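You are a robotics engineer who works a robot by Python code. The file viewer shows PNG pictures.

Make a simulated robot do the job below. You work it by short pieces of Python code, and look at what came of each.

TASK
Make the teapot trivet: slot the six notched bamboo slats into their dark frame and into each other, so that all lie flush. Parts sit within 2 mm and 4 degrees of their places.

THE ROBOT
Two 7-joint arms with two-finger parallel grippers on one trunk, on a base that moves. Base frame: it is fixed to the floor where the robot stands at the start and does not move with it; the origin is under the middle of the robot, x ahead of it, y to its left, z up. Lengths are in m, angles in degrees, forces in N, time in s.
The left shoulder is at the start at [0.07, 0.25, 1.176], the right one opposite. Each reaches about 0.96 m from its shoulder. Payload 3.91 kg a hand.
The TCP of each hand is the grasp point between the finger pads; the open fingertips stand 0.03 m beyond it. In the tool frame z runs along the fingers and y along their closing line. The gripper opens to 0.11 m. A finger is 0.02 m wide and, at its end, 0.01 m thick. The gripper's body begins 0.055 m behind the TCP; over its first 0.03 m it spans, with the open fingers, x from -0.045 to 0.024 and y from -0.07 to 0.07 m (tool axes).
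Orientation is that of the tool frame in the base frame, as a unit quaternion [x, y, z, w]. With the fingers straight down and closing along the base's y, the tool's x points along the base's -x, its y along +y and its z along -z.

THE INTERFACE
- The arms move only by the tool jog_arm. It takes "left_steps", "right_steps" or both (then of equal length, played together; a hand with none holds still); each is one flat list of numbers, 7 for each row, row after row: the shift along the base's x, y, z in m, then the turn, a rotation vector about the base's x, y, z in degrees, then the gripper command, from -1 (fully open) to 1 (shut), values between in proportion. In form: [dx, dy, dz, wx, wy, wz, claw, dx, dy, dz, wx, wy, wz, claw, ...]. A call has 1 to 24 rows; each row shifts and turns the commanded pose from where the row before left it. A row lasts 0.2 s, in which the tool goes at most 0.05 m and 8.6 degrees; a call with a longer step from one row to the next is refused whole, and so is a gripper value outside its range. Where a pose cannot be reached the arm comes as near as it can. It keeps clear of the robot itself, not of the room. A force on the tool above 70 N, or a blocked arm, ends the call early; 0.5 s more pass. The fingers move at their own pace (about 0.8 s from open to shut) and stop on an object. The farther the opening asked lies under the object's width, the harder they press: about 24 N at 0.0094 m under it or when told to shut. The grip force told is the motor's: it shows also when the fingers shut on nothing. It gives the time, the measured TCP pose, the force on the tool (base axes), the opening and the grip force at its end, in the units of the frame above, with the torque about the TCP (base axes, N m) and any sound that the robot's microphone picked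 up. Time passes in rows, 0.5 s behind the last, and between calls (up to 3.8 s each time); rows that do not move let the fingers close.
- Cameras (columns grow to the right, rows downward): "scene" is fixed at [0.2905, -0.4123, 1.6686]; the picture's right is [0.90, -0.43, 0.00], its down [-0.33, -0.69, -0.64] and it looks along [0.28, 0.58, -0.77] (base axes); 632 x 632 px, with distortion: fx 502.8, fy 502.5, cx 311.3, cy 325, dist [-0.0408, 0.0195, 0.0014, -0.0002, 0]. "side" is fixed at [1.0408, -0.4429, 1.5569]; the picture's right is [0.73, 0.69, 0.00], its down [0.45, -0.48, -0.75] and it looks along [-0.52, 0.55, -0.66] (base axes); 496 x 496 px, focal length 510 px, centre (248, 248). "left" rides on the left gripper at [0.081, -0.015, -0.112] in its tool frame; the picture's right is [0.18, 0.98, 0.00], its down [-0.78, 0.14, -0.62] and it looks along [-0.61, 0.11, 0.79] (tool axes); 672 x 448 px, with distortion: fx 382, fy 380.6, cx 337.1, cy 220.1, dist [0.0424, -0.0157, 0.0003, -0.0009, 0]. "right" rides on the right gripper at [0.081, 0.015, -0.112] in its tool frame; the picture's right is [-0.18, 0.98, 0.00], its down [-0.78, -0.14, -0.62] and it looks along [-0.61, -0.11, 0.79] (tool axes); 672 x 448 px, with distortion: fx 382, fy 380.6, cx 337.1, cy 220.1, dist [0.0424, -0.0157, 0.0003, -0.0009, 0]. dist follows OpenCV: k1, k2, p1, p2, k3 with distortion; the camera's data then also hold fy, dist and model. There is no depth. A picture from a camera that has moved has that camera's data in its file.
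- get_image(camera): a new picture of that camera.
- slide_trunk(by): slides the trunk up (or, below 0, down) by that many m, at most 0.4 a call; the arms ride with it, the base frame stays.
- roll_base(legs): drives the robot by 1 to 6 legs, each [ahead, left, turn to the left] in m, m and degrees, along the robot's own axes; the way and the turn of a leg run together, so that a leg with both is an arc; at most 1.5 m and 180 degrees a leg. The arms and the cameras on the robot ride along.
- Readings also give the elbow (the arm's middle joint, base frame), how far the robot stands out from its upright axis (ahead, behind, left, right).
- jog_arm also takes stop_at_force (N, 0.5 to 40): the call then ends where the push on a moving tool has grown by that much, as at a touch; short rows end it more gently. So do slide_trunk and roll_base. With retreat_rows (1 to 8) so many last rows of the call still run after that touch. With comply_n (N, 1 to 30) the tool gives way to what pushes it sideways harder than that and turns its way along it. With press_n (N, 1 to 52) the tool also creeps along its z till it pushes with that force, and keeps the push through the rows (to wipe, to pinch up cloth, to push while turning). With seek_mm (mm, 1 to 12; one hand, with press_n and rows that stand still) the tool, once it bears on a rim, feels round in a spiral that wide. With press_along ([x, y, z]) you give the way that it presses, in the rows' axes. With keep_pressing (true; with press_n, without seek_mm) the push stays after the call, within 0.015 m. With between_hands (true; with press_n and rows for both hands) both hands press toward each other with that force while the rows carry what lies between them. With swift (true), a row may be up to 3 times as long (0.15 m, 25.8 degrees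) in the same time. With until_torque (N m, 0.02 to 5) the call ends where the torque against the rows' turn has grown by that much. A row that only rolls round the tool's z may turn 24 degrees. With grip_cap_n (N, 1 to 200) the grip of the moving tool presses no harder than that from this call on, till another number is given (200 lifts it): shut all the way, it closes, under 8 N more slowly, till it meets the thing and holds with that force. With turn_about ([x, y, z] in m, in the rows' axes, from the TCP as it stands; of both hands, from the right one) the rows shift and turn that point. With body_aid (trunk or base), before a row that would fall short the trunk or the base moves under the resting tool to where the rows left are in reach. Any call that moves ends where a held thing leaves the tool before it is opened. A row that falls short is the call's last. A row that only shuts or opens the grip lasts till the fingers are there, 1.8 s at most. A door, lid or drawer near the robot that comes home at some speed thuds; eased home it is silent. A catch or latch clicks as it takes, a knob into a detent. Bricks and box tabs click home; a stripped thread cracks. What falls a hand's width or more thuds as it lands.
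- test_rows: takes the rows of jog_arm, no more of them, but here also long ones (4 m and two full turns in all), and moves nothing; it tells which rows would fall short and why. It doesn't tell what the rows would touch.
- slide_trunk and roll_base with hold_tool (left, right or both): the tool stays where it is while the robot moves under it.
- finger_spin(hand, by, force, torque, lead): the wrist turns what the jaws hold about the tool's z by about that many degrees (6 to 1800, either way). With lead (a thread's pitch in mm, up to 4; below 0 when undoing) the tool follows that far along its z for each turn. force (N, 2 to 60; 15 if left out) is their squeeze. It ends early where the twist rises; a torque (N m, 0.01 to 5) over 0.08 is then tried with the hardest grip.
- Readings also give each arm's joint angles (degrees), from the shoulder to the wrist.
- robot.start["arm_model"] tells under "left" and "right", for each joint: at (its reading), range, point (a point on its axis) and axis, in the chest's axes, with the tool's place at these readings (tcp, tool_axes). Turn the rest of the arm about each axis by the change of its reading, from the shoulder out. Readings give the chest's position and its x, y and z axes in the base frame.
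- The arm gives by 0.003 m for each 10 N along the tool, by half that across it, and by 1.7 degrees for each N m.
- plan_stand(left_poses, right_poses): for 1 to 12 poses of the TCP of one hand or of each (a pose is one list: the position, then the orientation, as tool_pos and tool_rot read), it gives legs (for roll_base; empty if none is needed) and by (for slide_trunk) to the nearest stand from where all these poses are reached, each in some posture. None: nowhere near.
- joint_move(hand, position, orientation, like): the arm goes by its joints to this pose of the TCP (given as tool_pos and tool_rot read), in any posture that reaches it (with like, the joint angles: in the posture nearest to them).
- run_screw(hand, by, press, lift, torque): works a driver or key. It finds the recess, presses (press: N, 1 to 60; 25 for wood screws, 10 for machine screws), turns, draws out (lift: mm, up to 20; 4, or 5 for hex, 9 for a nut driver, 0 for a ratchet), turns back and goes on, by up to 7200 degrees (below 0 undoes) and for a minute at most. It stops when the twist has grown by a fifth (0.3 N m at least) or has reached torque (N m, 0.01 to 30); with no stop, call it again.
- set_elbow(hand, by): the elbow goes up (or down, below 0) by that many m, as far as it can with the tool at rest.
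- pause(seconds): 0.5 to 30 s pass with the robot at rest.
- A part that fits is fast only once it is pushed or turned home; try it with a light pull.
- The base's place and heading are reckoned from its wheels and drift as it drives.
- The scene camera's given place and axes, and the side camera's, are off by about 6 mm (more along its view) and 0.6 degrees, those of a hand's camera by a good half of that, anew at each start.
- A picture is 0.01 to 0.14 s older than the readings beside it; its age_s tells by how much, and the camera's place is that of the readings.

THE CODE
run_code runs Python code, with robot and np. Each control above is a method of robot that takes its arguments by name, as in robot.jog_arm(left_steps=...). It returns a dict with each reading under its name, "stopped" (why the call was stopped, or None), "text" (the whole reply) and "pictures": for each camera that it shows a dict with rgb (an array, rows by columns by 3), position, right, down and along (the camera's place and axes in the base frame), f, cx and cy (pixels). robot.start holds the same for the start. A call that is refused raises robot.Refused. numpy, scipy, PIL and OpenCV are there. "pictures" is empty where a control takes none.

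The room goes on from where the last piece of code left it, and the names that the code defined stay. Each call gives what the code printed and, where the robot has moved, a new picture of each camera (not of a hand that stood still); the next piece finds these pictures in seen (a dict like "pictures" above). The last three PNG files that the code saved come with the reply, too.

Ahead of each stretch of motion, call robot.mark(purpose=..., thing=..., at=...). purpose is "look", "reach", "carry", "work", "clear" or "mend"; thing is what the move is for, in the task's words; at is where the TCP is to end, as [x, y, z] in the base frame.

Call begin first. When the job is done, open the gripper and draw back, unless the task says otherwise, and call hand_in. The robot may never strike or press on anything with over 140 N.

Request:
begin()

```text
The code runs in /workdir/runs/start0.
clock: 0.0
left_tool_pos: [0.4827, 0.245, 1.0981]
left_tool_rot: [-0.001, 1.0, 0.0, 0.0]
left_force: [0.5, 0.5, -0.3]
left_ft_torque: [0.03, -0.02, 0.0]
left_finger_gap: 0.11
left_gripper_force: 0.1
left_joint angles: [78.0, 50.2, -56.0, 119.4, 95.4, -115.2, 68.1]
left_elbow: [0.3343, 0.5461, 1.132]
right_tool_pos: [0.3996, -0.1408, 1.176]
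right_tool_rot: [0.0, 1.0, 0.0, -0.001]
right_force: [-0.1, 0.4, -0.6]
right_ft_torque: [-0.02, 0.02, 0.01]
right_finger_gap: 0.1101
right_gripper_force: 0.1
right_joint angles: [93.0, 36.6, -58.6, 125.0, -67.6, 115.1, -85.9]
right_elbow: [0.4019, -0.4769, 1.2024]
trunk travel left (down, up): [-0.611, 0.329]
robot x, y, heading: [-0.0005, -0.0017, 0.3]
stands out: [0.534, 0.29, 0.629, 0.556]
chest position: [0.0043, 0.0014, 1.1756]
chest axes: [[1.0, 0.0, -0.0036], [0.0, 1.0, -0.0004], [0.0036, 0.0004, 1.0]]
at 0 s; pictures: scene, right, left, side
```

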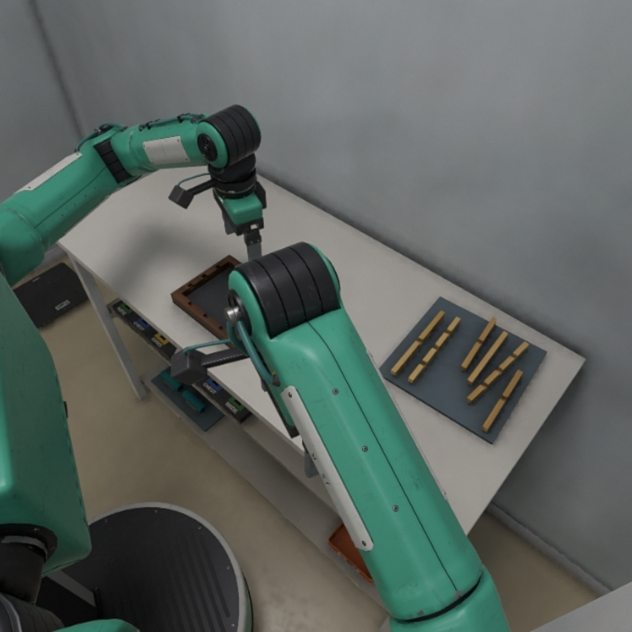

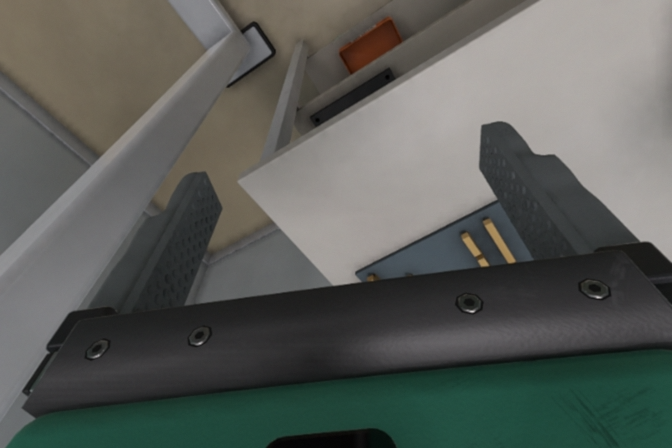

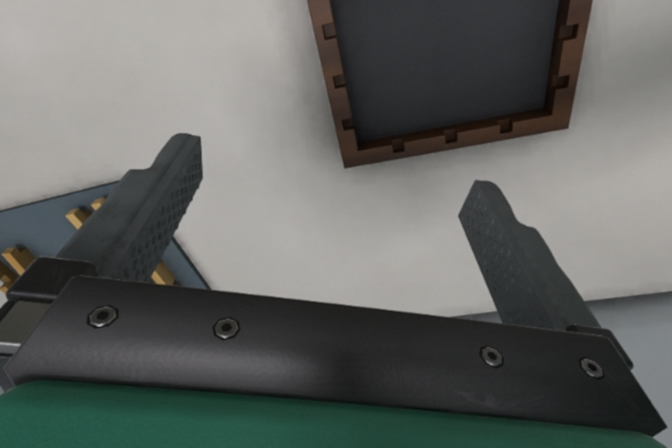

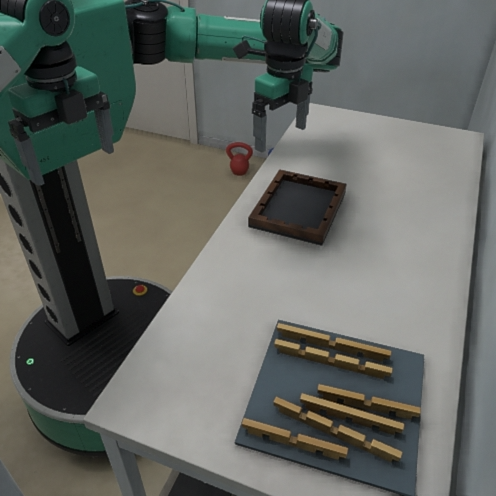

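```python
import cv2, json
from PIL import Image
print(robot.start.keys())
P=robot.start['pictures']
for k,v in P.items():
    print(k,{a:(b if a!='rgb' else b.shape) for a,b in v.items()})
def crop(pic,x0,y0,x1,y1,s,name):
    im=pic['rgb'] if isinstance(pic,dict) else pic
    c=im[y0:y1,x0:x1]
    c=cv2.resize(c,None,fx=s,fy=s,interpolation=cv2.INTER_CUBIC)
    Image.fromarray(c).save(name)
crop(P['side'],225,305,435,496,5,'a.png')
crop(P['scene'],370,285,560,455,6,'b.png')
crop(P['side'],235,155,365,255,8,'c.png')
print(robot.start['arm_model'])
```

```text
dict_keys(['stopped', 'text', 'clock', 'left_tool_pos', 'left_tool_rot', 'left_force', 'left_ft_torque', 'left_finger_gap', 'left_gripper_force', 'left_joint angles', 'left_elbow', 'right_tool_pos', 'right_tool_rot', 'right_force', 'right_ft_torque', 'right_finger_gap', 'right_gripper_force', 'right_joint angles', 'right_elbow', 'trunk travel left (down, up)', 'robot x, y, heading', 'stands out', 'chest position', 'chest axes', 'pictures', 'arm_model'])
scene {'position': array([ 0.2905, -0.4123,  1.6686]), 'right': array([ 0.9012, -0.4334,  0.    ]), 'down': array([-0.333 , -0.6923, -0.6402]), 'along': array([ 0.2775,  0.5769, -0.7682]), 'f': 502.8, 'cx': 311.3, 'cy': 325.0, 'fy': 502.5, 'dist': array([-0.0408,  0.0195,  0.0014, -0.0002,  0.    ]), 'model': 'radial', 'age_s': 0.071, 'rgb': (632, 632, 3)}
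right {'position': array([ 0.3174, -0.1272,  1.2877]), 'right': array([1.787e-01, 9.839e-01, 2.000e-04]), 'down': array([ 0.7753, -0.1409,  0.6156]), 'along': array([ 0.6058, -0.1099, -0.788 ]), 'f': 382.0, 'cx': 337.1, 'cy': 220.1, 'fy': 380.6, 'dist': array([ 0.0424, -0.0157,  0.0003, -0.0009,  0.    ]), 'model': 'radial', 'age_s': 0.019, 'rgb': (448, 672, 3)}
left {'position': array([0.4012, 0.2311, 1.2114]), 'right': array([-1.772e-01,  9.842e-01, -4.000e-04]), 'down': array([0.7777, 0.1403, 0.6127]), 'along': array([ 0.6031,  0.1083, -0.7903]), 'f': 382.0, 'cx': 337.1, 'cy': 220.1, 'fy': 380.6, 'dist': array([ 0.0424, -0.0157,  0.0003, -0.0009,  0.    ]), 'model': 'radial', 'age_s': 0.04, 'rgb': (448, 672, 3)}
side {'position': array([ 1.0408, -0.4429,  1.5569]), 'right': array([0.726 , 0.6877, 0.    ]), 'down': array([ 0.4521, -0.4773, -0.7535]), 'along': array([-0.5181,  0.547 , -0.6575]), 'f': 509.8, 'cx': 248.0, 'cy': 248.0, 'age_s': 0.049, 'rgb': (496, 496, 3)}
{'left': {'at': [77.97, 50.23, -55.97, 119.43, 95.41, -115.2, 68.11], 'range': [[-66.0, 170.0], [-23.0, 147.0], [-147.0, 147.0], [2.0, 144.0], [-164.0, 164.0], [-115.0, 115.0], [-172.0, 172.0]], 'point': [[0.0657, 0.1739, 0.0006], [0.0657, 0.2495, 0.0007], [0.1408, 0.3418, -0.015], [0.3309, 0.5464, -0.0433], [0.3888, 0.4552, 0.0091], [0.4731, 0.244, 0.1167], [0.4734, 0.244, 0.0617]], 'axis': [[0.0, -1.0, -0.0004], [0.2049, -0.0004, 0.9788], [-0.6261, -0.7687, 0.1308], [0.2512, -0.3576, -0.8995], [-0.3352, 0.8396, -0.4274], [-0.9277, -0.3734, -0.0058], [-0.0061, -0.0005, 1.0]], 'slides': [False, False, False, False, False, False, False], 'tcp': [0.4743, 0.244, -0.0733], 'tool_axes': [[-1.0, -0.0006, -0.0061], [-0.0006, 1.0, 0.0005], [0.0061, 0.0005, -1.0]]}, 'right': {'at': [92.95, 36.56, -58.6, 124.99, -67.61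, 115.11, -85.9], 'range': [[-66.0, 170.0], [-23.0, 147.0], [-147.0, 147.0], [2.0, 144.0], [-164.0, 164.0], [-115.0, 115.0], [-172.0, 172.0]], 'point': [[0.0657, -0.1749, 0.0005], [0.0657, -0.2505, 0.0005], [0.162, -0.3219, 0.0058], [0.3961, -0.475, 0.0291], [0.4067, -0.37, 0.0863], [0.3897, -0.1428, 0.193], [0.3901, -0.1427, 0.138]], 'axis': [[0.0, -1.0, -0.0004], [0.0552, 0.0004, -0.9985], [0.8021, -0.5956, 0.0441], [-0.357, -0.4189, 0.8349], [-0.0676, 0.9031, 0.4242], [-0.9974, -0.0718, -0.0062], [0.0062, 0.0003, -1.0]], 'slides': [False, False, False, False, False, False, False], 'tcp': [0.3909, -0.1427, 0.003], 'tool_axes': [[-1.0, -0.0003, -0.0062], [-0.0003, 1.0, 0.0003], [0.0062, 0.0003, -1.0]]}}
at 0 s; pictures: a.png, b.png, c.png
```

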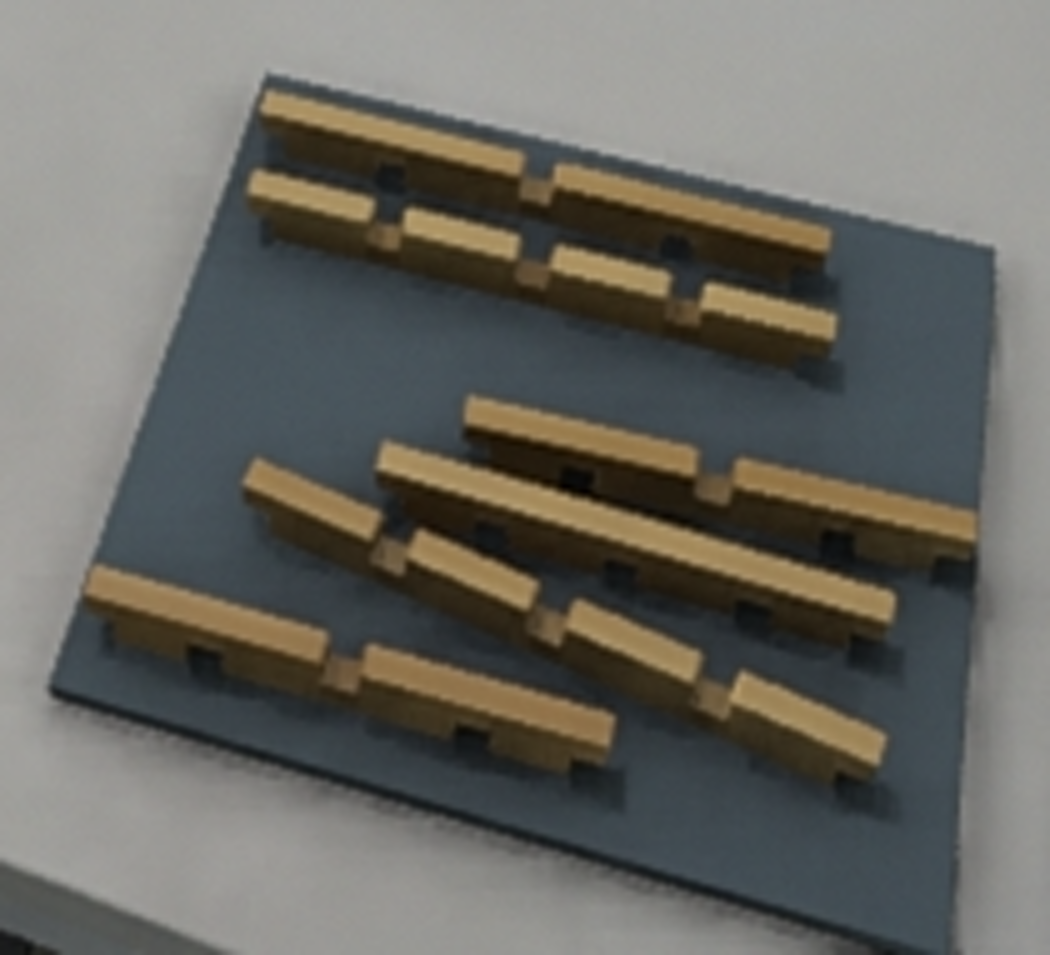

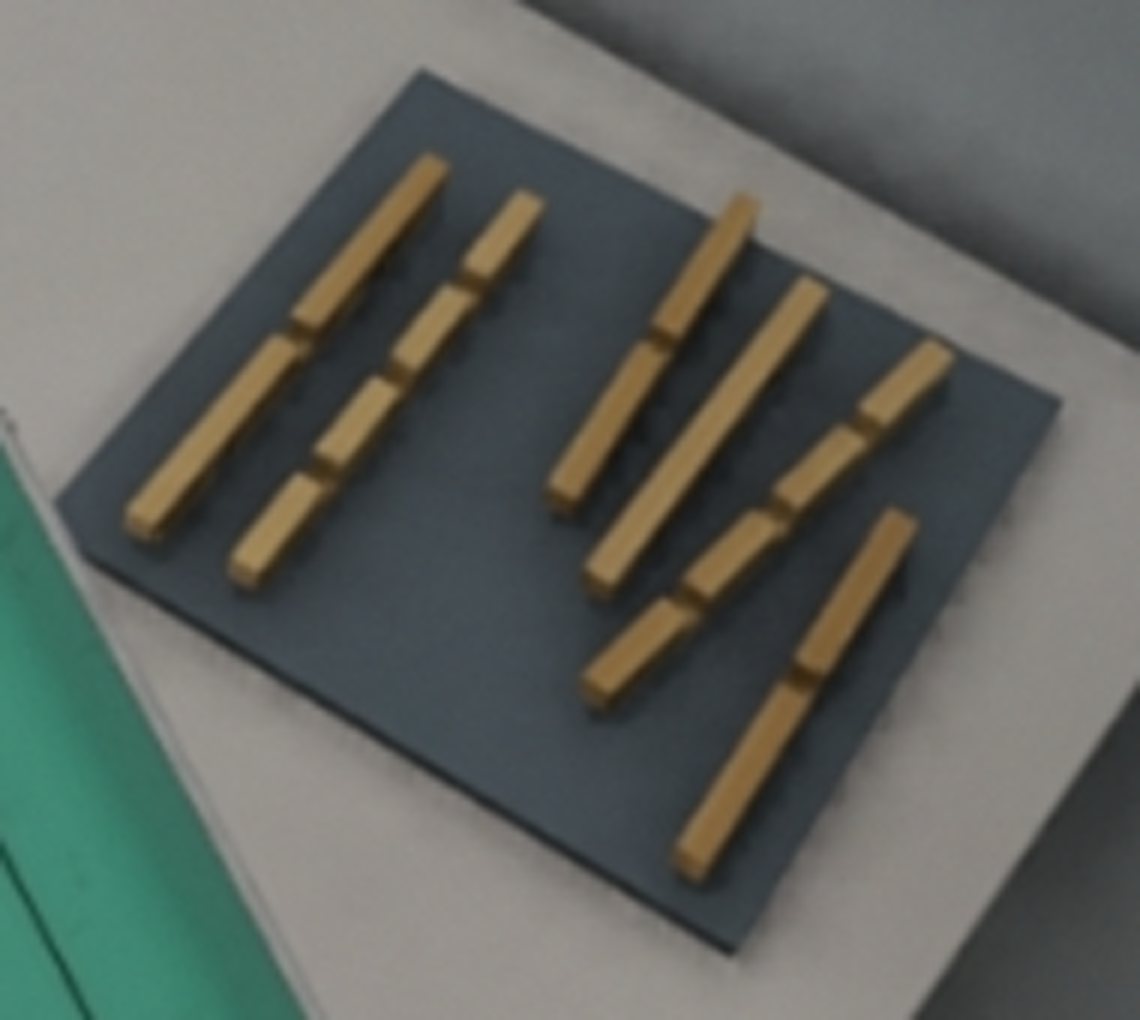

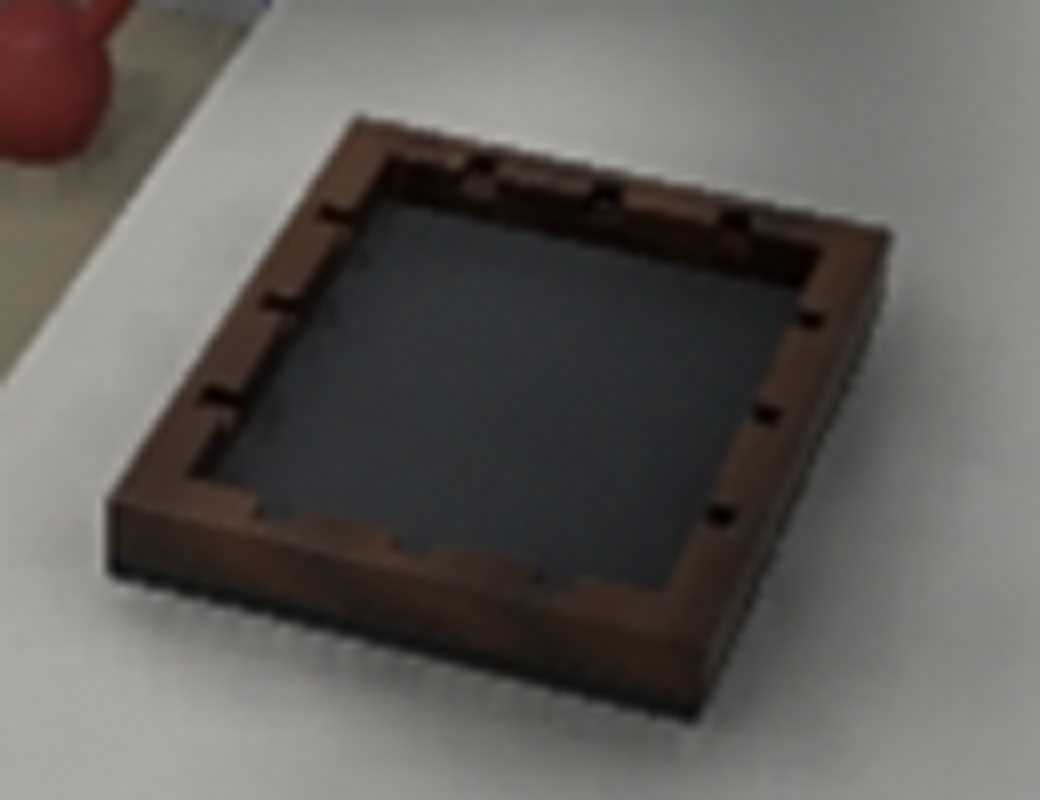

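```python
from scipy.spatial.transform import Rotation as Rot
from scipy.optimize import least_squares
def camR(c): return np.array([c['right'],c['down'],c['along']],float)
def Kd(c):
    K=np.array([[c['f'],0,c['cx']],[0,c.get('fy',c['f']),c['cy']],[0,0,1.]])
    return K,np.array(c.get('dist',np.zeros(5)),float)
def proj(c,X):
    X=np.atleast_2d(np.array(X,float)); K,d=Kd(c)
    Y=(X-c['position'])@camR(c).T
    x=Y[:,0]/Y[:,2]; y=Y[:,1]/Y[:,2]; r2=x*x+y*y
    k=1+d[0]*r2+d[1]*r2*r2+d[4]*r2**3
    xd=x*k+2*d[2]*x*y+d[3]*(r2+2*x*x); yd=y*k+d[2]*(r2+2*y*y)+2*d[3]*x*y
    return np.c_[K[0,0]*xd+K[0,2],K[1,1]*yd+K[1,2]]
def ray(c,uv):
    K,d=Kd(c)
    p=cv2.undistortPoints(np.array(uv,float).reshape(-1,1,2),K,d).reshape(-1,2)
    v=np.c_[p,np.ones(len(p))]@np.linalg.inv(camR(c)).T
    return v/np.linalg.norm(v,axis=1)[:,None]
def onz(c,uv,z):
    v=ray(c,uv); t=(z-c['position'][2])/v[:,2]
    return c['position']+v*t[:,None]
def tri(obs):
    A=np.zeros((3,3));b=np.zeros(3)
    for c,uv in obs:
        v=ray(c,uv)[0]; M=np.eye(3)-np.outer(v,v); A+=M; b+=M@c['position']
    X=np.linalg.solve(A,b)
    return X,[np.round(proj(c,X)[0]-uv,1) for c,uv in obs]
np.set_printoptions(precision=4,suppress=True,linewidth=150)
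sd=lambda x,y:np.array([225+(x+.5)/5-.5,305+(y+.5)/5-.5])
sc=lambda x,y:np.array([370+(x+.5)/6-.5,285+(y+.5)/6-.5])
pairs={'mat_nl':(sd(268,73),sc(40,520)),'mat_fl':(sd(995,248),sc(422,68)),'mat_nr':(sd(50,688),sc(733,945)),
'A0':(sd(266,101),sc(138,515)),'A1':(sd(830,238),sc(436,157)),
'B0':(sd(252,181),sc(245,563)),'B1':(sd(836,324),sc(531,194)),
'C0':(sd(467,407),sc(560,487)),'C1':(sd(978,522),sc(748,196)),
'D0':(sd(381,454),sc(599,570)),'D1':(sd(895,603),sc(816,281)),
'E0':(sd(250,471),sc(596,682)),'E1':(sd(882,746),sc(941,342)),
'F0':(sd(90,578),sc(690,853)),'F1':(sd(613,728),sc(903,513))}
T0={}
for k,(a,b) in pairs.items():
    X,r=tri([(P['side'],a),(P['scene'],b)]);T0[k]=X;print(k,X,r)
for s in 'ABCDEF':
    d=T0[s+'1']-T0[s+'0'];print(s,(T0[s+'1']+T0[s+'0'])/2,np.linalg.norm(d),np.degrees(np.arctan2(d[1],d[0])))
crop(P['left'],290,0,610,185,4,'a.png')
crop(P['scene'],160,240,270,350,8,'b.png')
```

```text
mat_nl [0.6541 0.0456 0.8411] [array([-0.2,  0.2]), array([-0.1, -0.2])]
mat_fl [0.8879 0.1597 0.841 ] [array([ 0.3, -0.3]), array([0.1, 0.3])]
mat_nr [ 0.7639 -0.1795  0.8406] [array([ 0., -0.]), array([0., 0.])]
A0 [0.6739 0.0209 0.8631] [array([-0.,  0.]), array([-0., -0.])]
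A1 [0.8506 0.1058 0.864 ] [array([ 0.2, -0.2]), array([0.1, 0.2])]
B0 [ 0.6945 -0.0104  0.8644] [array([-0.1,  0.1]), array([-0. , -0.1])]
B1 [0.8706 0.0766 0.8645] [array([ 0.2, -0.2]), array([0. , 0.2])]
C0 [ 0.8029 -0.0311  0.865 ] [array([ 0.1, -0.2]), array([0.1, 0.2])]
C1 [0.9401 0.0431 0.8644] [array([-0. ,  0.1]), array([-0., -0.])]
D0 [ 0.7942 -0.0633  0.8657] [array([ 0.1, -0.2]), array([0.1, 0.2])]
D1 [0.9359 0.0016 0.8652] [array([-0.1,  0.1]), array([-0. , -0.1])]
E0 [ 0.7684 -0.0959  0.865 ] [array([-0.1,  0.1]), array([-0. , -0.1])]
E1 [ 0.9562 -0.0393  0.8658] [array([ 0.2, -0.3]), array([0.1, 0.3])]
F0 [ 0.7577 -0.1561  0.8649] [array([-0.2,  0.2]), array([-0.1, -0.2])]
F1 [ 0.8979 -0.0877  0.8652] [array([-0.1,  0.2]), array([-0.1, -0.1])]
A [0.7623 0.0633 0.8635] 0.19604384625197083 25.671908248775956
B [0.7825 0.0331 0.8645] 0.1964489513839367 26.29231886636933
C [0.8715 0.006  0.8647] 0.15596797921669328 28.407996215323507
D [ 0.865  -0.0308  0.8654] 0.15582186426847422 24.576087372151893
E [ 0.8623 -0.0676  0.8654] 0.19609894643183728 16.77059635594699
F [ 0.8278 -0.1219  0.8651] 0.1560205840325075 26.01742598481213
at 0 s; pictures: a.png, b.png
```

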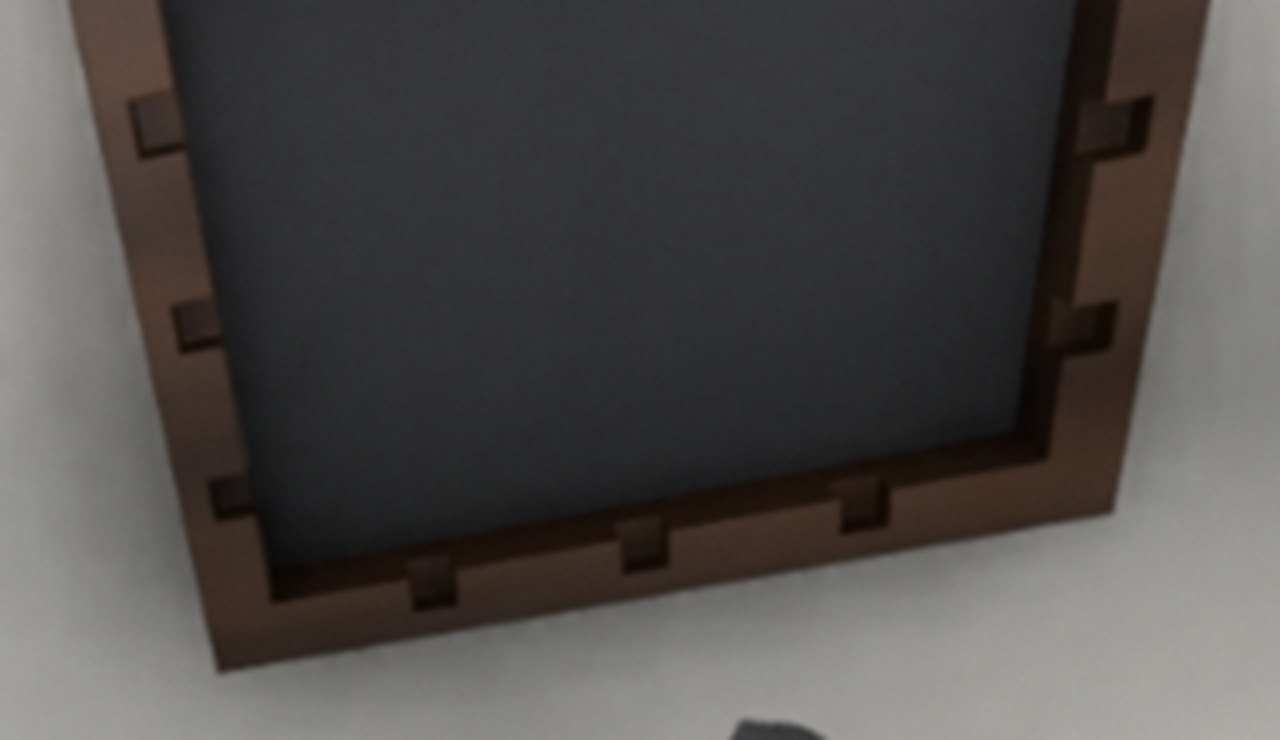

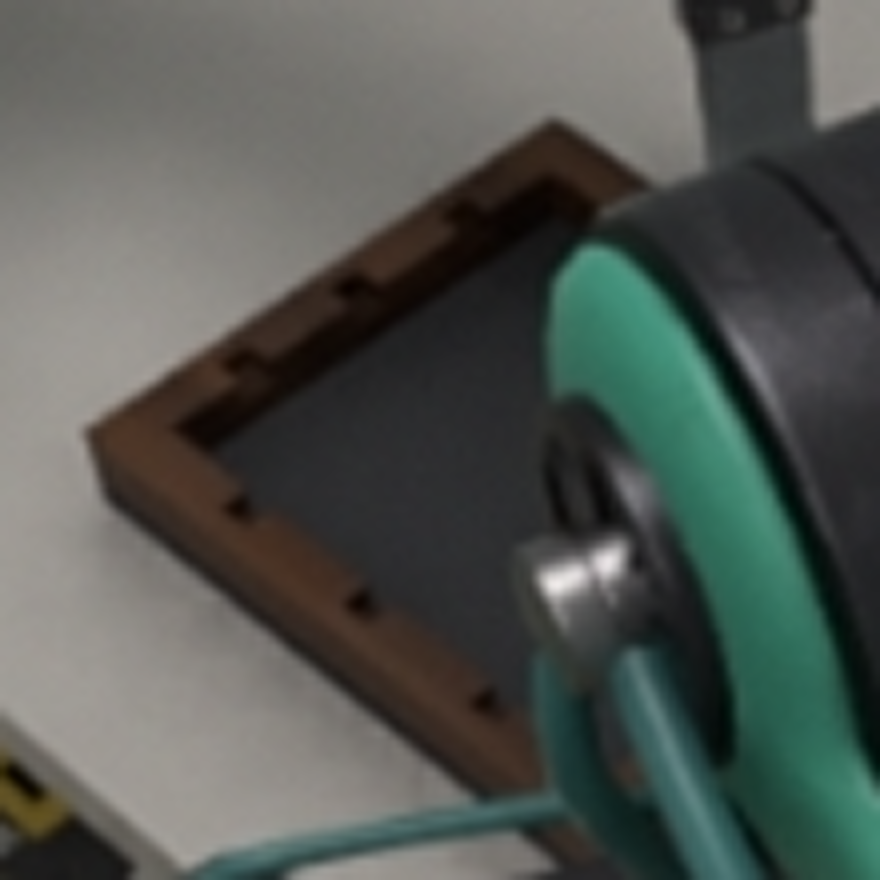

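```python
sf=lambda x,y:np.array([235+(x+.5)/8-.5,155+(y+.5)/8-.5])
lf=lambda x,y:np.array([290+(x+.5)/4-.5,0+(y+.5)/4-.5])
cf=lambda x,y:np.array([160+(x+.5)/8-.5,240+(y+.5)/8-.5])
S,C_,L=P['side'],P['scene'],P['left']
print('nl',tri([(S,sf(357,116)),(C_,cf(85,432))]))
print('fl',tri([(S,sf(892,231)),(C_,cf(553,118))]))
print('fl',tri([(S,sf(892,231)),(C_,cf(553,118)),(L,lf(1114,512))]))
print('fl',tri([(S,sf(892,231)),(L,lf(1114,512))]))
print('fr',tri([(S,sf(706,642)),(L,lf(219,672))]))
for z in (0.86,0.865,0.87):
    q=onz(S,[sf(357,116),sf(892,231),sf(706,642),sf(107,498)],z);print(q, np.linalg.norm(q-np.roll(q,1,0),axis=1), q.mean(0))
    q=onz(L,[lf(1114,512),lf(219,672),lf(1047,456),lf(272,603),lf(415,610),lf(457,604),lf(624,573),lf(668,565),lf(843,533),lf(888,525),lf(128,101),lf(140,158),lf(173,306),lf(183,353),lf(209,481),lf(217,521)],z);print(q)
# notch centres
for s,pts in dict(A=[(524,160),(556,171)],B=[(372,203),(405,216),(519,240),(554,254),(669,279),(704,292)],C=[(698,456),(735,468)],E=[(377,520),(412,538),(535,586),(571,607),(698,659),(738,681)],F=[(327,640),(365,655)]).items():
    q=onz(S,[sd(*p) for p in pts],0.865); a=T0[s+'0'];b=T0[s+'1'];u=(b-a)/np.linalg.norm(b-a)
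    print(s,(q-(a+b)/2)@u)
print('table',onz(S,[(87,418),(311,103),(484,131),(448,495)],0.837))
```

```text
nl (array([0.34  , 0.4118, 0.8602]), [array([ 0.1, -0.1]), array([0. , 0.1])])
fl (array([0.5001, 0.4758, 0.8602]), [array([ 0.2, -0.3]), array([0.1, 0.4])])
fl (array([0.5057, 0.4687, 0.8687]), [array([ 0.9, -1.2]), array([ 2.9, -1.1]), array([ 0.9, -9.8])])
fl (array([0.5103, 0.4642, 0.8734]), [array([ 1.7, -1.3]), array([-3.9, -3.9])])
fr (array([0.5883, 0.2694, 0.8733]), [array([ 1.8, -0.8]), array([-2.6, -3.3])])
[[0.34   0.4115 0.86  ]
 [0.5004 0.4744 0.86  ]
 [0.5783 0.2784 0.86  ]
 [0.4185 0.2139 0.86  ]] [0.2126 0.1723 0.2109 0.1724] [0.4593 0.3446 0.86  ]
[[0.5177 0.4793 0.86  ]
 [0.5991 0.2744 0.86  ]
 [0.5073 0.4562 0.86  ]
 [0.5769 0.2838 0.86  ]
 [0.5724 0.3202 0.86  ]
 [0.5689 0.3302 0.86  ]
 [0.5533 0.3689 0.86  ]
 [0.5493 0.3789 0.86  ]
 [0.5339 0.4177 0.86  ]
 [0.53   0.4275 0.86  ]
 [0.4698 0.2304 0.86  ]
 [0.48   0.2345 0.86  ]
 [0.5087 0.2465 0.86  ]
 [0.5186 0.2505 0.86  ]
 [0.5477 0.262  0.86  ]
 [0.5575 0.2659 0.86  ]]
[[0.345  0.4054 0.865 ]
 [0.5043 0.4678 0.865 ]
 [0.5817 0.2733 0.865 ]
 [0.4229 0.2092 0.865 ]] [0.2111 0.171  0.2094 0.1712] [0.4635 0.3389 0.865 ]
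[[0.516  0.4758 0.865 ]
 [0.5963 0.2737 0.865 ]
 [0.5058 0.453  0.865 ]
 [0.5744 0.2831 0.865 ]
 [0.57   0.3189 0.865 ]
 [0.5665 0.3288 0.865 ]
 [0.5512 0.3669 0.865 ]
 [0.5472 0.3768 0.865 ]
 [0.532  0.4151 0.865 ]
 [0.5282 0.4247 0.865 ]
 [0.4688 0.2304 0.865 ]
 [0.4789 0.2344 0.865 ]
 [0.5072 0.2463 0.865 ]
 [0.5169 0.2503 0.865 ]
 [0.5456 0.2616 0.865 ]
 [0.5553 0.2654 0.865 ]]
[[0.3501 0.3993 0.87  ]
 [0.5082 0.4613 0.87  ]
 [0.585  0.2681 0.87  ]
 [0.4274 0.2045 0.87  ]] [0.2096 0.1698 0.2079 0.1699] [0.4676 0.3333 0.87  ]
[[0.5144 0.4722 0.87  ]
 [0.5934 0.2731 0.87  ]
 [0.5043 0.4498 0.87  ]
 [0.5719 0.2823 0.87  ]
 [0.5676 0.3176 0.87  ]
 [0.5641 0.3274 0.87  ]
 [0.549  0.3649 0.87  ]
 [0.5451 0.3747 0.87  ]
 [0.5301 0.4124 0.87  ]
 [0.5264 0.422  0.87  ]
 [0.4678 0.2304 0.87  ]
 [0.4778 0.2344 0.87  ]
 [0.5057 0.2461 0.87  ]
 [0.5153 0.25   0.87  ]
 [0.5435 0.2612 0.87  ]
 [0.553  0.2649 0.87  ]]
A [-0.0061  0.0053]
B [-0.0568 -0.0449 -0.0064  0.0058  0.0437  0.0554]
C [-0.0062  0.0052]
E [-0.0566 -0.0449 -0.0064  0.0054  0.0437  0.056 ]
F [-0.0057  0.0059]
table [[ 0.5681 -0.3077  0.837 ]
 [ 0.1358  0.8044  0.837 ]
 [ 0.616   1.0057  0.837 ]
 [ 1.0307 -0.0306  0.837 ]]
at 0 s; pictures: none, as the robot has not moved
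```

```python
Rr=P['right']
print(onz(Rr,[(238,30),(250,48),(225,85),(275,52),(255,22),(207,48),(170,0),(215,0),(0,85),(205,262),(275,225),(302,42)],0))
print(onz(Rr,[(238,181),(540,0)],0.845))
for z in (0.8,1.0,1.2,1.4): print(z,onz(C_,[(535,631),(631,585)],z))
print('base',onz(S,[(14,345),(60,290),(140,281),(20,395),(60,428)],0.25))
crop(Rr,0,0,400,448,2.5,'a.png')
crop(S,0,0,350,200,4,'b.png')
crop(C_,300,380,632,632,3,'c.png')
def Rdown(yaw): return Rot.from_euler('z',yaw,degrees=True)*Rot.from_quat([0,1,0,0])
poses=[]
for s in 'ABCDEF':
    m=(T0[s+'1']+T0[s+'0'])/2; d=T0[s+'1']-T0[s+'0']
    poses.append([m[0]+.008,m[1]-.008,0.885]+list(Rdown(np.degrees(np.arctan2(d[1],d[0]))).as_quat()))
fc=np.array([0.473,0.335]);n=np.array([np.cos(np.radians(21.7)),np.sin(np.radians(21.7))]);t=np.array([-n[1],n[0]])
for o in (-.04,.04): poses.append(list(fc+o*n)+[0.885]+list(Rdown(111.7).as_quat()))
for o in (-.05,.05): poses.append(list(fc+o*t)+[0.885]+list(Rdown(21.7).as_quat()))
print(robot.plan_stand(right_poses=poses))
print(robot.plan_stand(left_poses=poses))
```

```text
[[ 0.5263 -0.4718  0.    ]
 [ 0.5815 -0.4524  0.    ]
 [ 0.6773 -0.5711  0.    ]
 [ 0.6064 -0.3786  0.    ]
 [ 0.5142 -0.414   0.    ]
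 [ 0.5586 -0.5846  0.    ]
 [ 0.4175 -0.6388  0.    ]
 [ 0.4394 -0.5104  0.    ]
 [ 0.5538 -1.2929  0.    ]
 [ 1.4415 -0.9552  0.    ]
 [ 1.2858 -0.5751  0.    ]
 [ 0.5929 -0.2878  0.    ]]
[[ 0.5672 -0.3091  0.845 ]
 [ 0.418   0.0611  0.845 ]]
0.8 [[ 0.6482 -0.4472  0.8   ]
 [ 0.8297 -0.4655  0.8   ]]
1.0 [[ 0.5658 -0.4392  1.    ]
 [ 0.7056 -0.4533  1.    ]]
1.2 [[ 0.4835 -0.4311  1.2   ]
 [ 0.5814 -0.441   1.2   ]]
1.4 [[ 0.4011 -0.4231  1.4   ]
 [ 0.4573 -0.4288  1.4   ]]
base [[-0.2083 -0.2135  0.25  ]
 [-0.3191  0.0187  0.25  ]
 [-0.1486  0.2427  0.25  ]
 [-0.0238 -0.2907  0.25  ]
 [ 0.1545 -0.2661  0.25  ]]
{'stopped': None, 'text': 'legs: [[0.075, 0.075, 0.0], [0.0, 0.0, 30.0]]\nby: 0.0', 'legs': [[0.075, 0.075, 0.0], [0.0, 0.0, 30.0]], 'by': 0.0, 'pictures': {}}
{'stopped': None, 'text': 'legs: [[0.225, -0.15, 0.0]]\nby: 0.0', 'legs': [[0.225, -0.15, 0.0]], 'by': 0.0, 'pictures': {}}
at 0 s; pictures: scene, side, a.png, b.png, c.png
```

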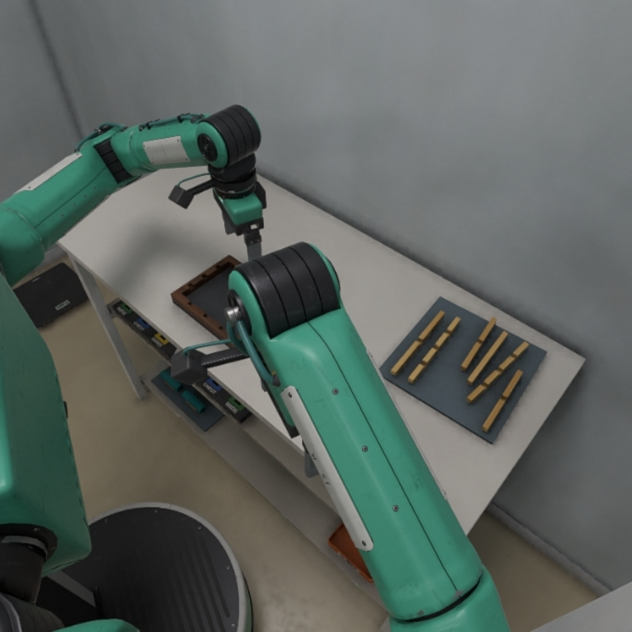

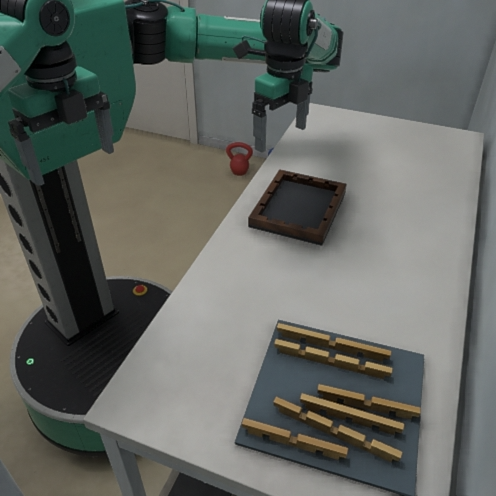

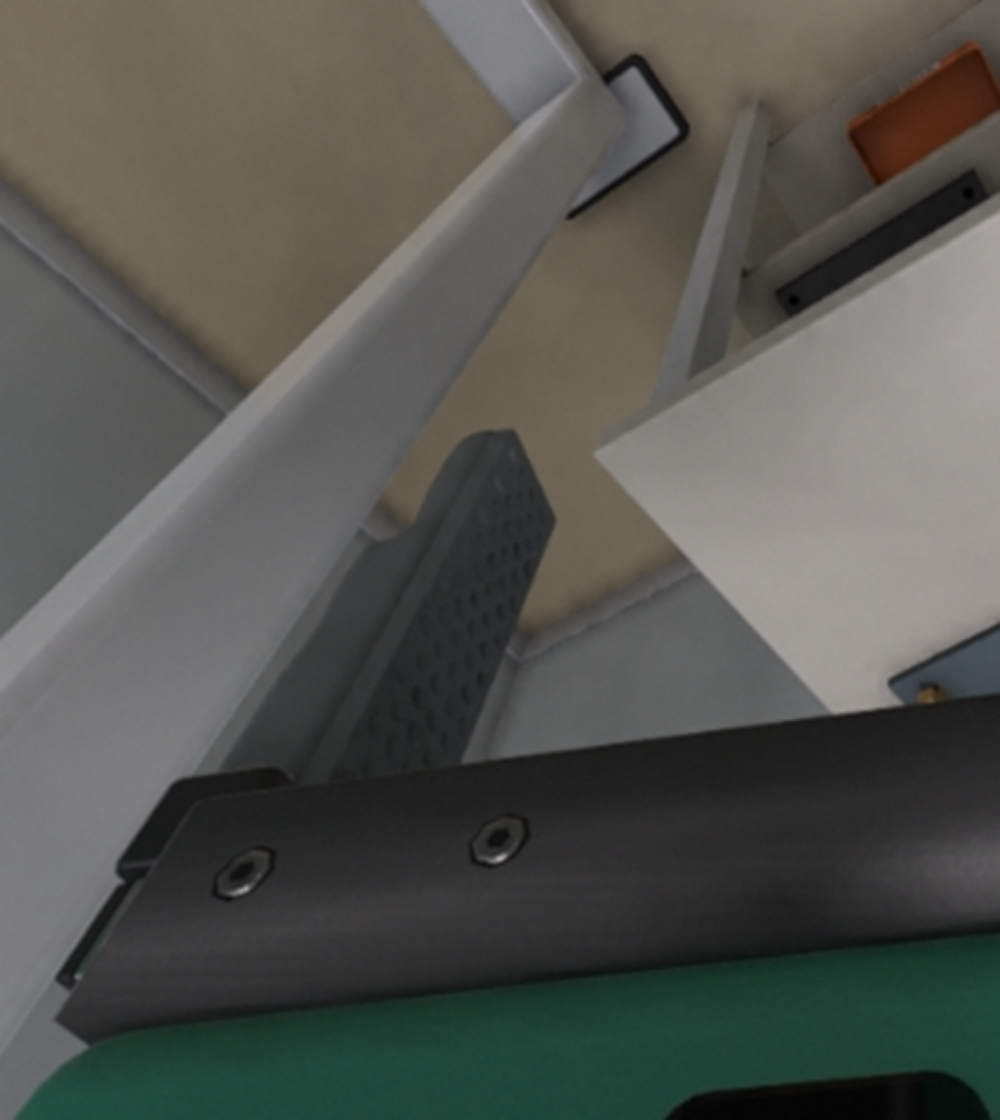

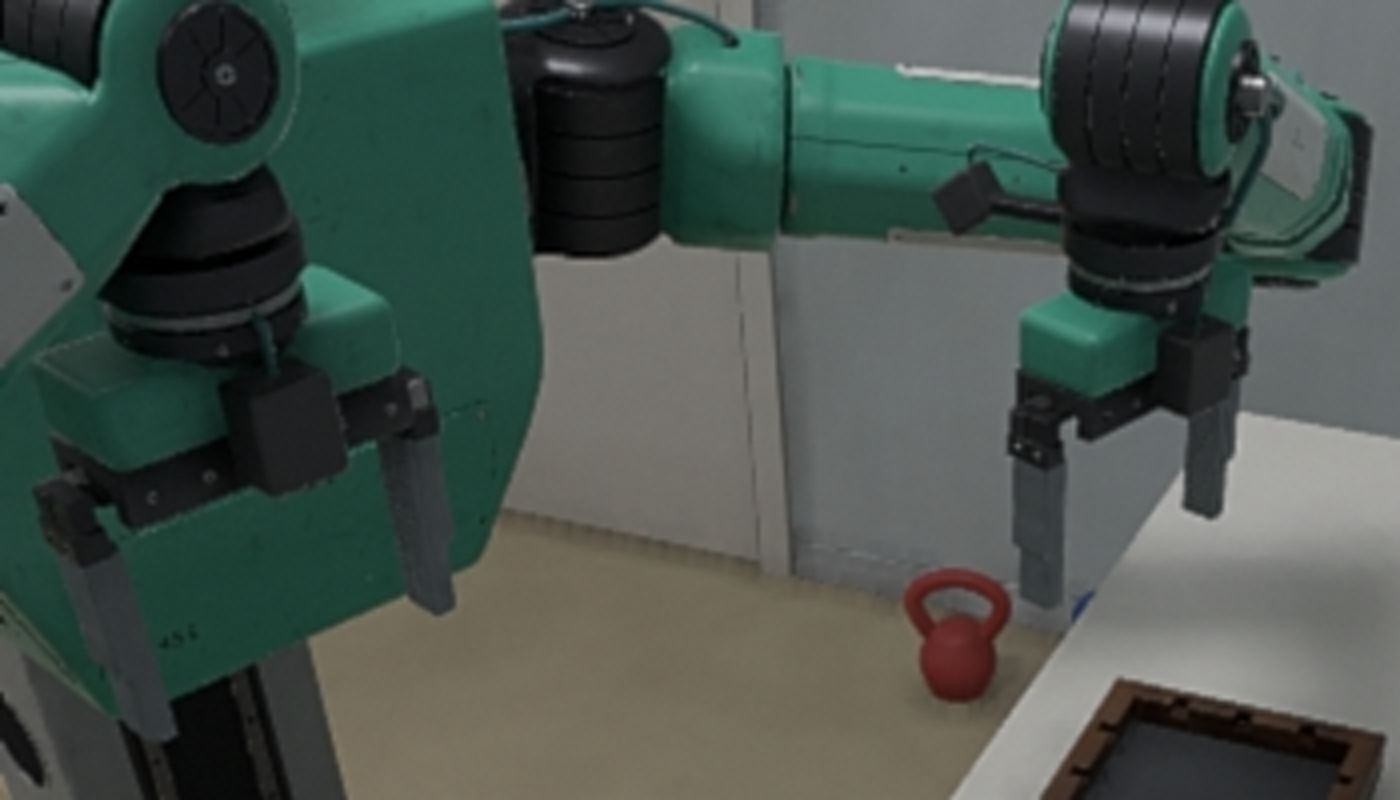

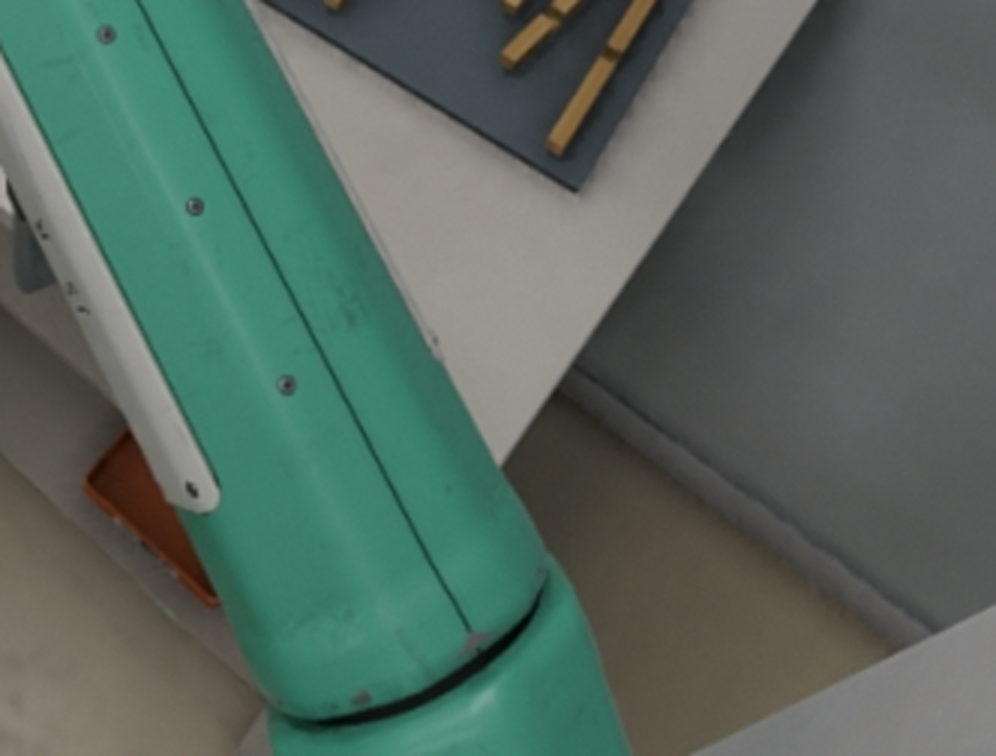

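```python
P0=P
robot.mark(purpose='reach',thing='bamboo slats on the mat',at=[0.438,0.215,1.176])
r=robot.roll_base(legs=[[0.0,0.08,0],[0.043,0.036,30]])
print(r['text'])
```

```text
clock: 2.6
left_tool_pos: [0.327, 0.5768, 1.1002]
left_tool_rot: [-0.258, 0.966, 0.0, 0.0]
left_force: [-0.8, 0.8, 1.1]
left_ft_torque: [-0.02, 0.02, 0.0]
left_finger_gap: 0.11
left_gripper_force: 0.0
left_joint angles: [78.0, 50.2, -55.9, 119.5, 95.5, -115.2, 68.1]
left_elbow: [0.0503, 0.7642, 1.1291]
right_tool_pos: [0.4485, 0.2005, 1.1769]
right_tool_rot: [-0.258, 0.966, 0.0, -0.001]
right_force: [-0.3, -0.6, -0.4]
right_ft_torque: [0.0, -0.01, -0.03]
right_finger_gap: 0.1101
right_gripper_force: 0.1
right_joint angles: [93.0, 36.6, -58.6, 125.0, -67.5, 115.2, -85.9]
right_elbow: [0.6133, -0.0867, 1.2052]
trunk travel left (down, up): [-0.611, 0.329]
robot x, y, heading: [0.0313, 0.1262, 29.8]
stands out: [0.534, 0.29, 0.628, 0.557]
chest position: [0.0343, 0.1266, 1.176]
chest axes: [[0.8667, 0.4988, -0.0033], [-0.4988, 0.8667, 0.0006], [0.0032, 0.0012, 1.0]]
at 3 s; pictures: scene, right, left, side
```

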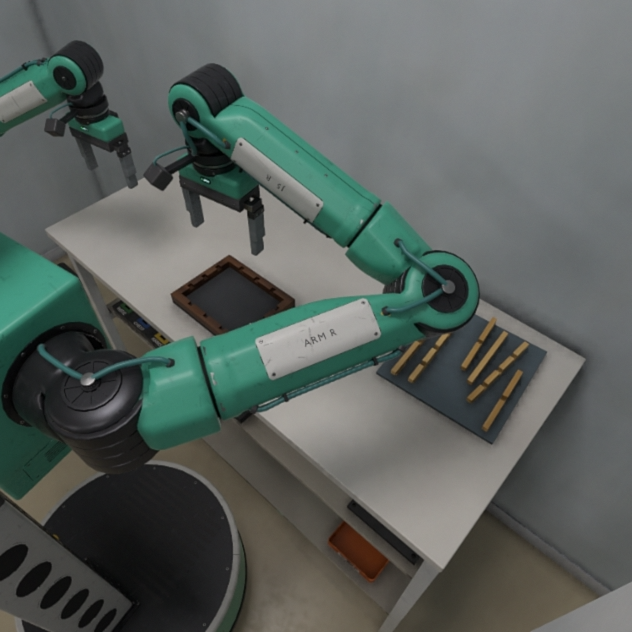

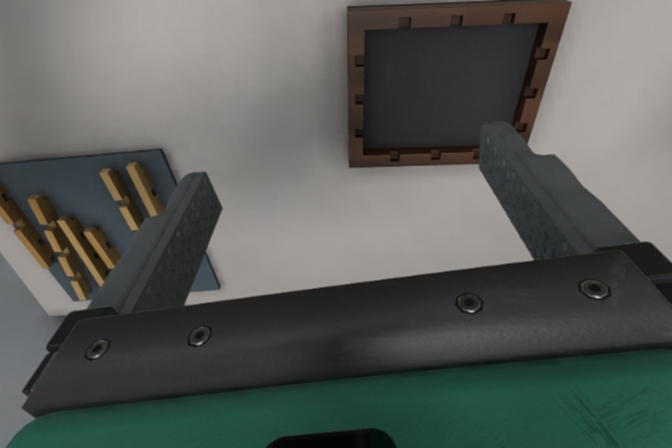

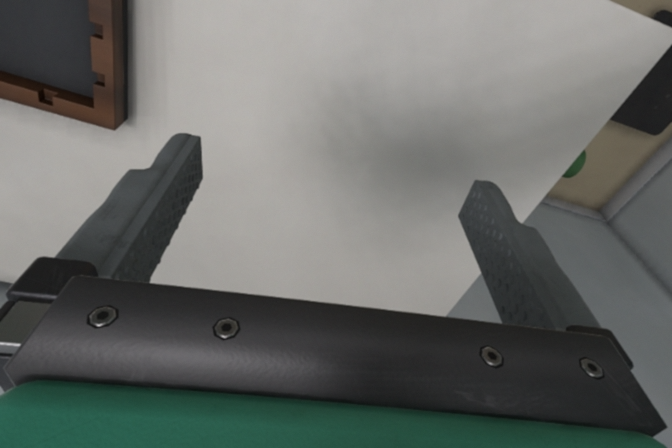

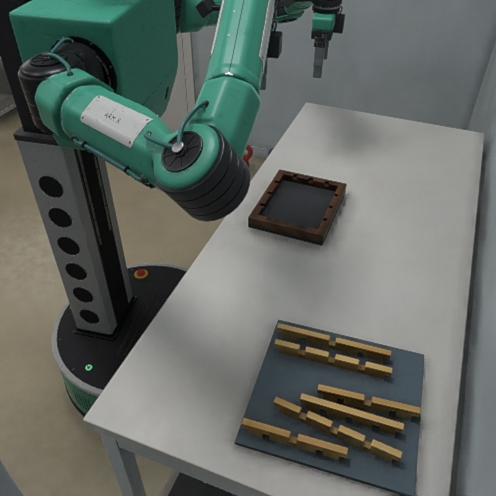

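```python
P1=dict(seen); R1=r
c=P1['right'];print({a:b for a,b in c.items() if a!='rgb'})
crop(c,335,0,585,180,5,'a.png')
crop(c,0,140,230,320,5,'b.png')
crop(P1['left'],0,0,150,140,6,'c.png')
def relcam(c,pos,rot):
    R=Rot.from_quat(rot); return R.inv().apply(c['position']-np.array(pos)), R.inv().apply(camR(c))
print(relcam(P0['right'],robot.start['right_tool_pos'],robot.start['right_tool_rot']))
print(relcam(c,r['right_tool_pos'],r['right_tool_rot']))
print(r['right_tool_pos'],r['right_tool_rot'])
g=robot.get_image(camera='right');print(g.keys(),g['text'])
print({a:b for a,b in g['pictures']['right'].items() if a!='rgb'}, np.abs(g['pictures']['right']['rgb'].astype(float)-c['rgb']).mean())
```

```text
{'position': array([0.3706, 0.1729, 1.2884]), 'right': array([-0.3357,  0.942 , -0.0002]), 'down': array([0.7437, 0.2652, 0.6136]), 'along': array([ 0.578 ,  0.2058, -0.7896]), 'f': 382.0, 'cx': 337.1, 'cy': 220.1, 'fy': 380.6, 'dist': array([ 0.0424, -0.0157,  0.0003, -0.0009,  0.    ]), 'model': 'radial', 'age_s': 0.038}
(array([ 0.0824,  0.0136, -0.1115]), array([[-0.1787,  0.9839, -0.0006],
       [-0.7741, -0.1409, -0.6171],
       [-0.6074, -0.1099,  0.7868]]))
(array([ 0.0815,  0.015 , -0.1113]), array([[-0.1787,  0.9839,  0.0004],
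       [-0.7757, -0.1406, -0.6152],
       [-0.6052, -0.1102,  0.7884]]))
[0.4485, 0.2005, 1.1769] [-0.258, 0.966, 0.0, -0.001]
dict_keys(['stopped', 'text', 'taken', 'pictures']) taken
{'position': array([0.3706, 0.1729, 1.2884]), 'right': array([-0.3357,  0.942 , -0.0002]), 'down': array([0.7437, 0.2652, 0.6136]), 'along': array([ 0.578 ,  0.2058, -0.7896]), 'f': 382.0, 'cx': 337.1, 'cy': 220.1, 'fy': 380.6, 'dist': array([ 0.0424, -0.0157,  0.0003, -0.0009,  0.    ]), 'model': 'radial', 'age_s': 0.038} 5.8599950396825395
at 3 s; pictures: a.png, b.png, c.png
```

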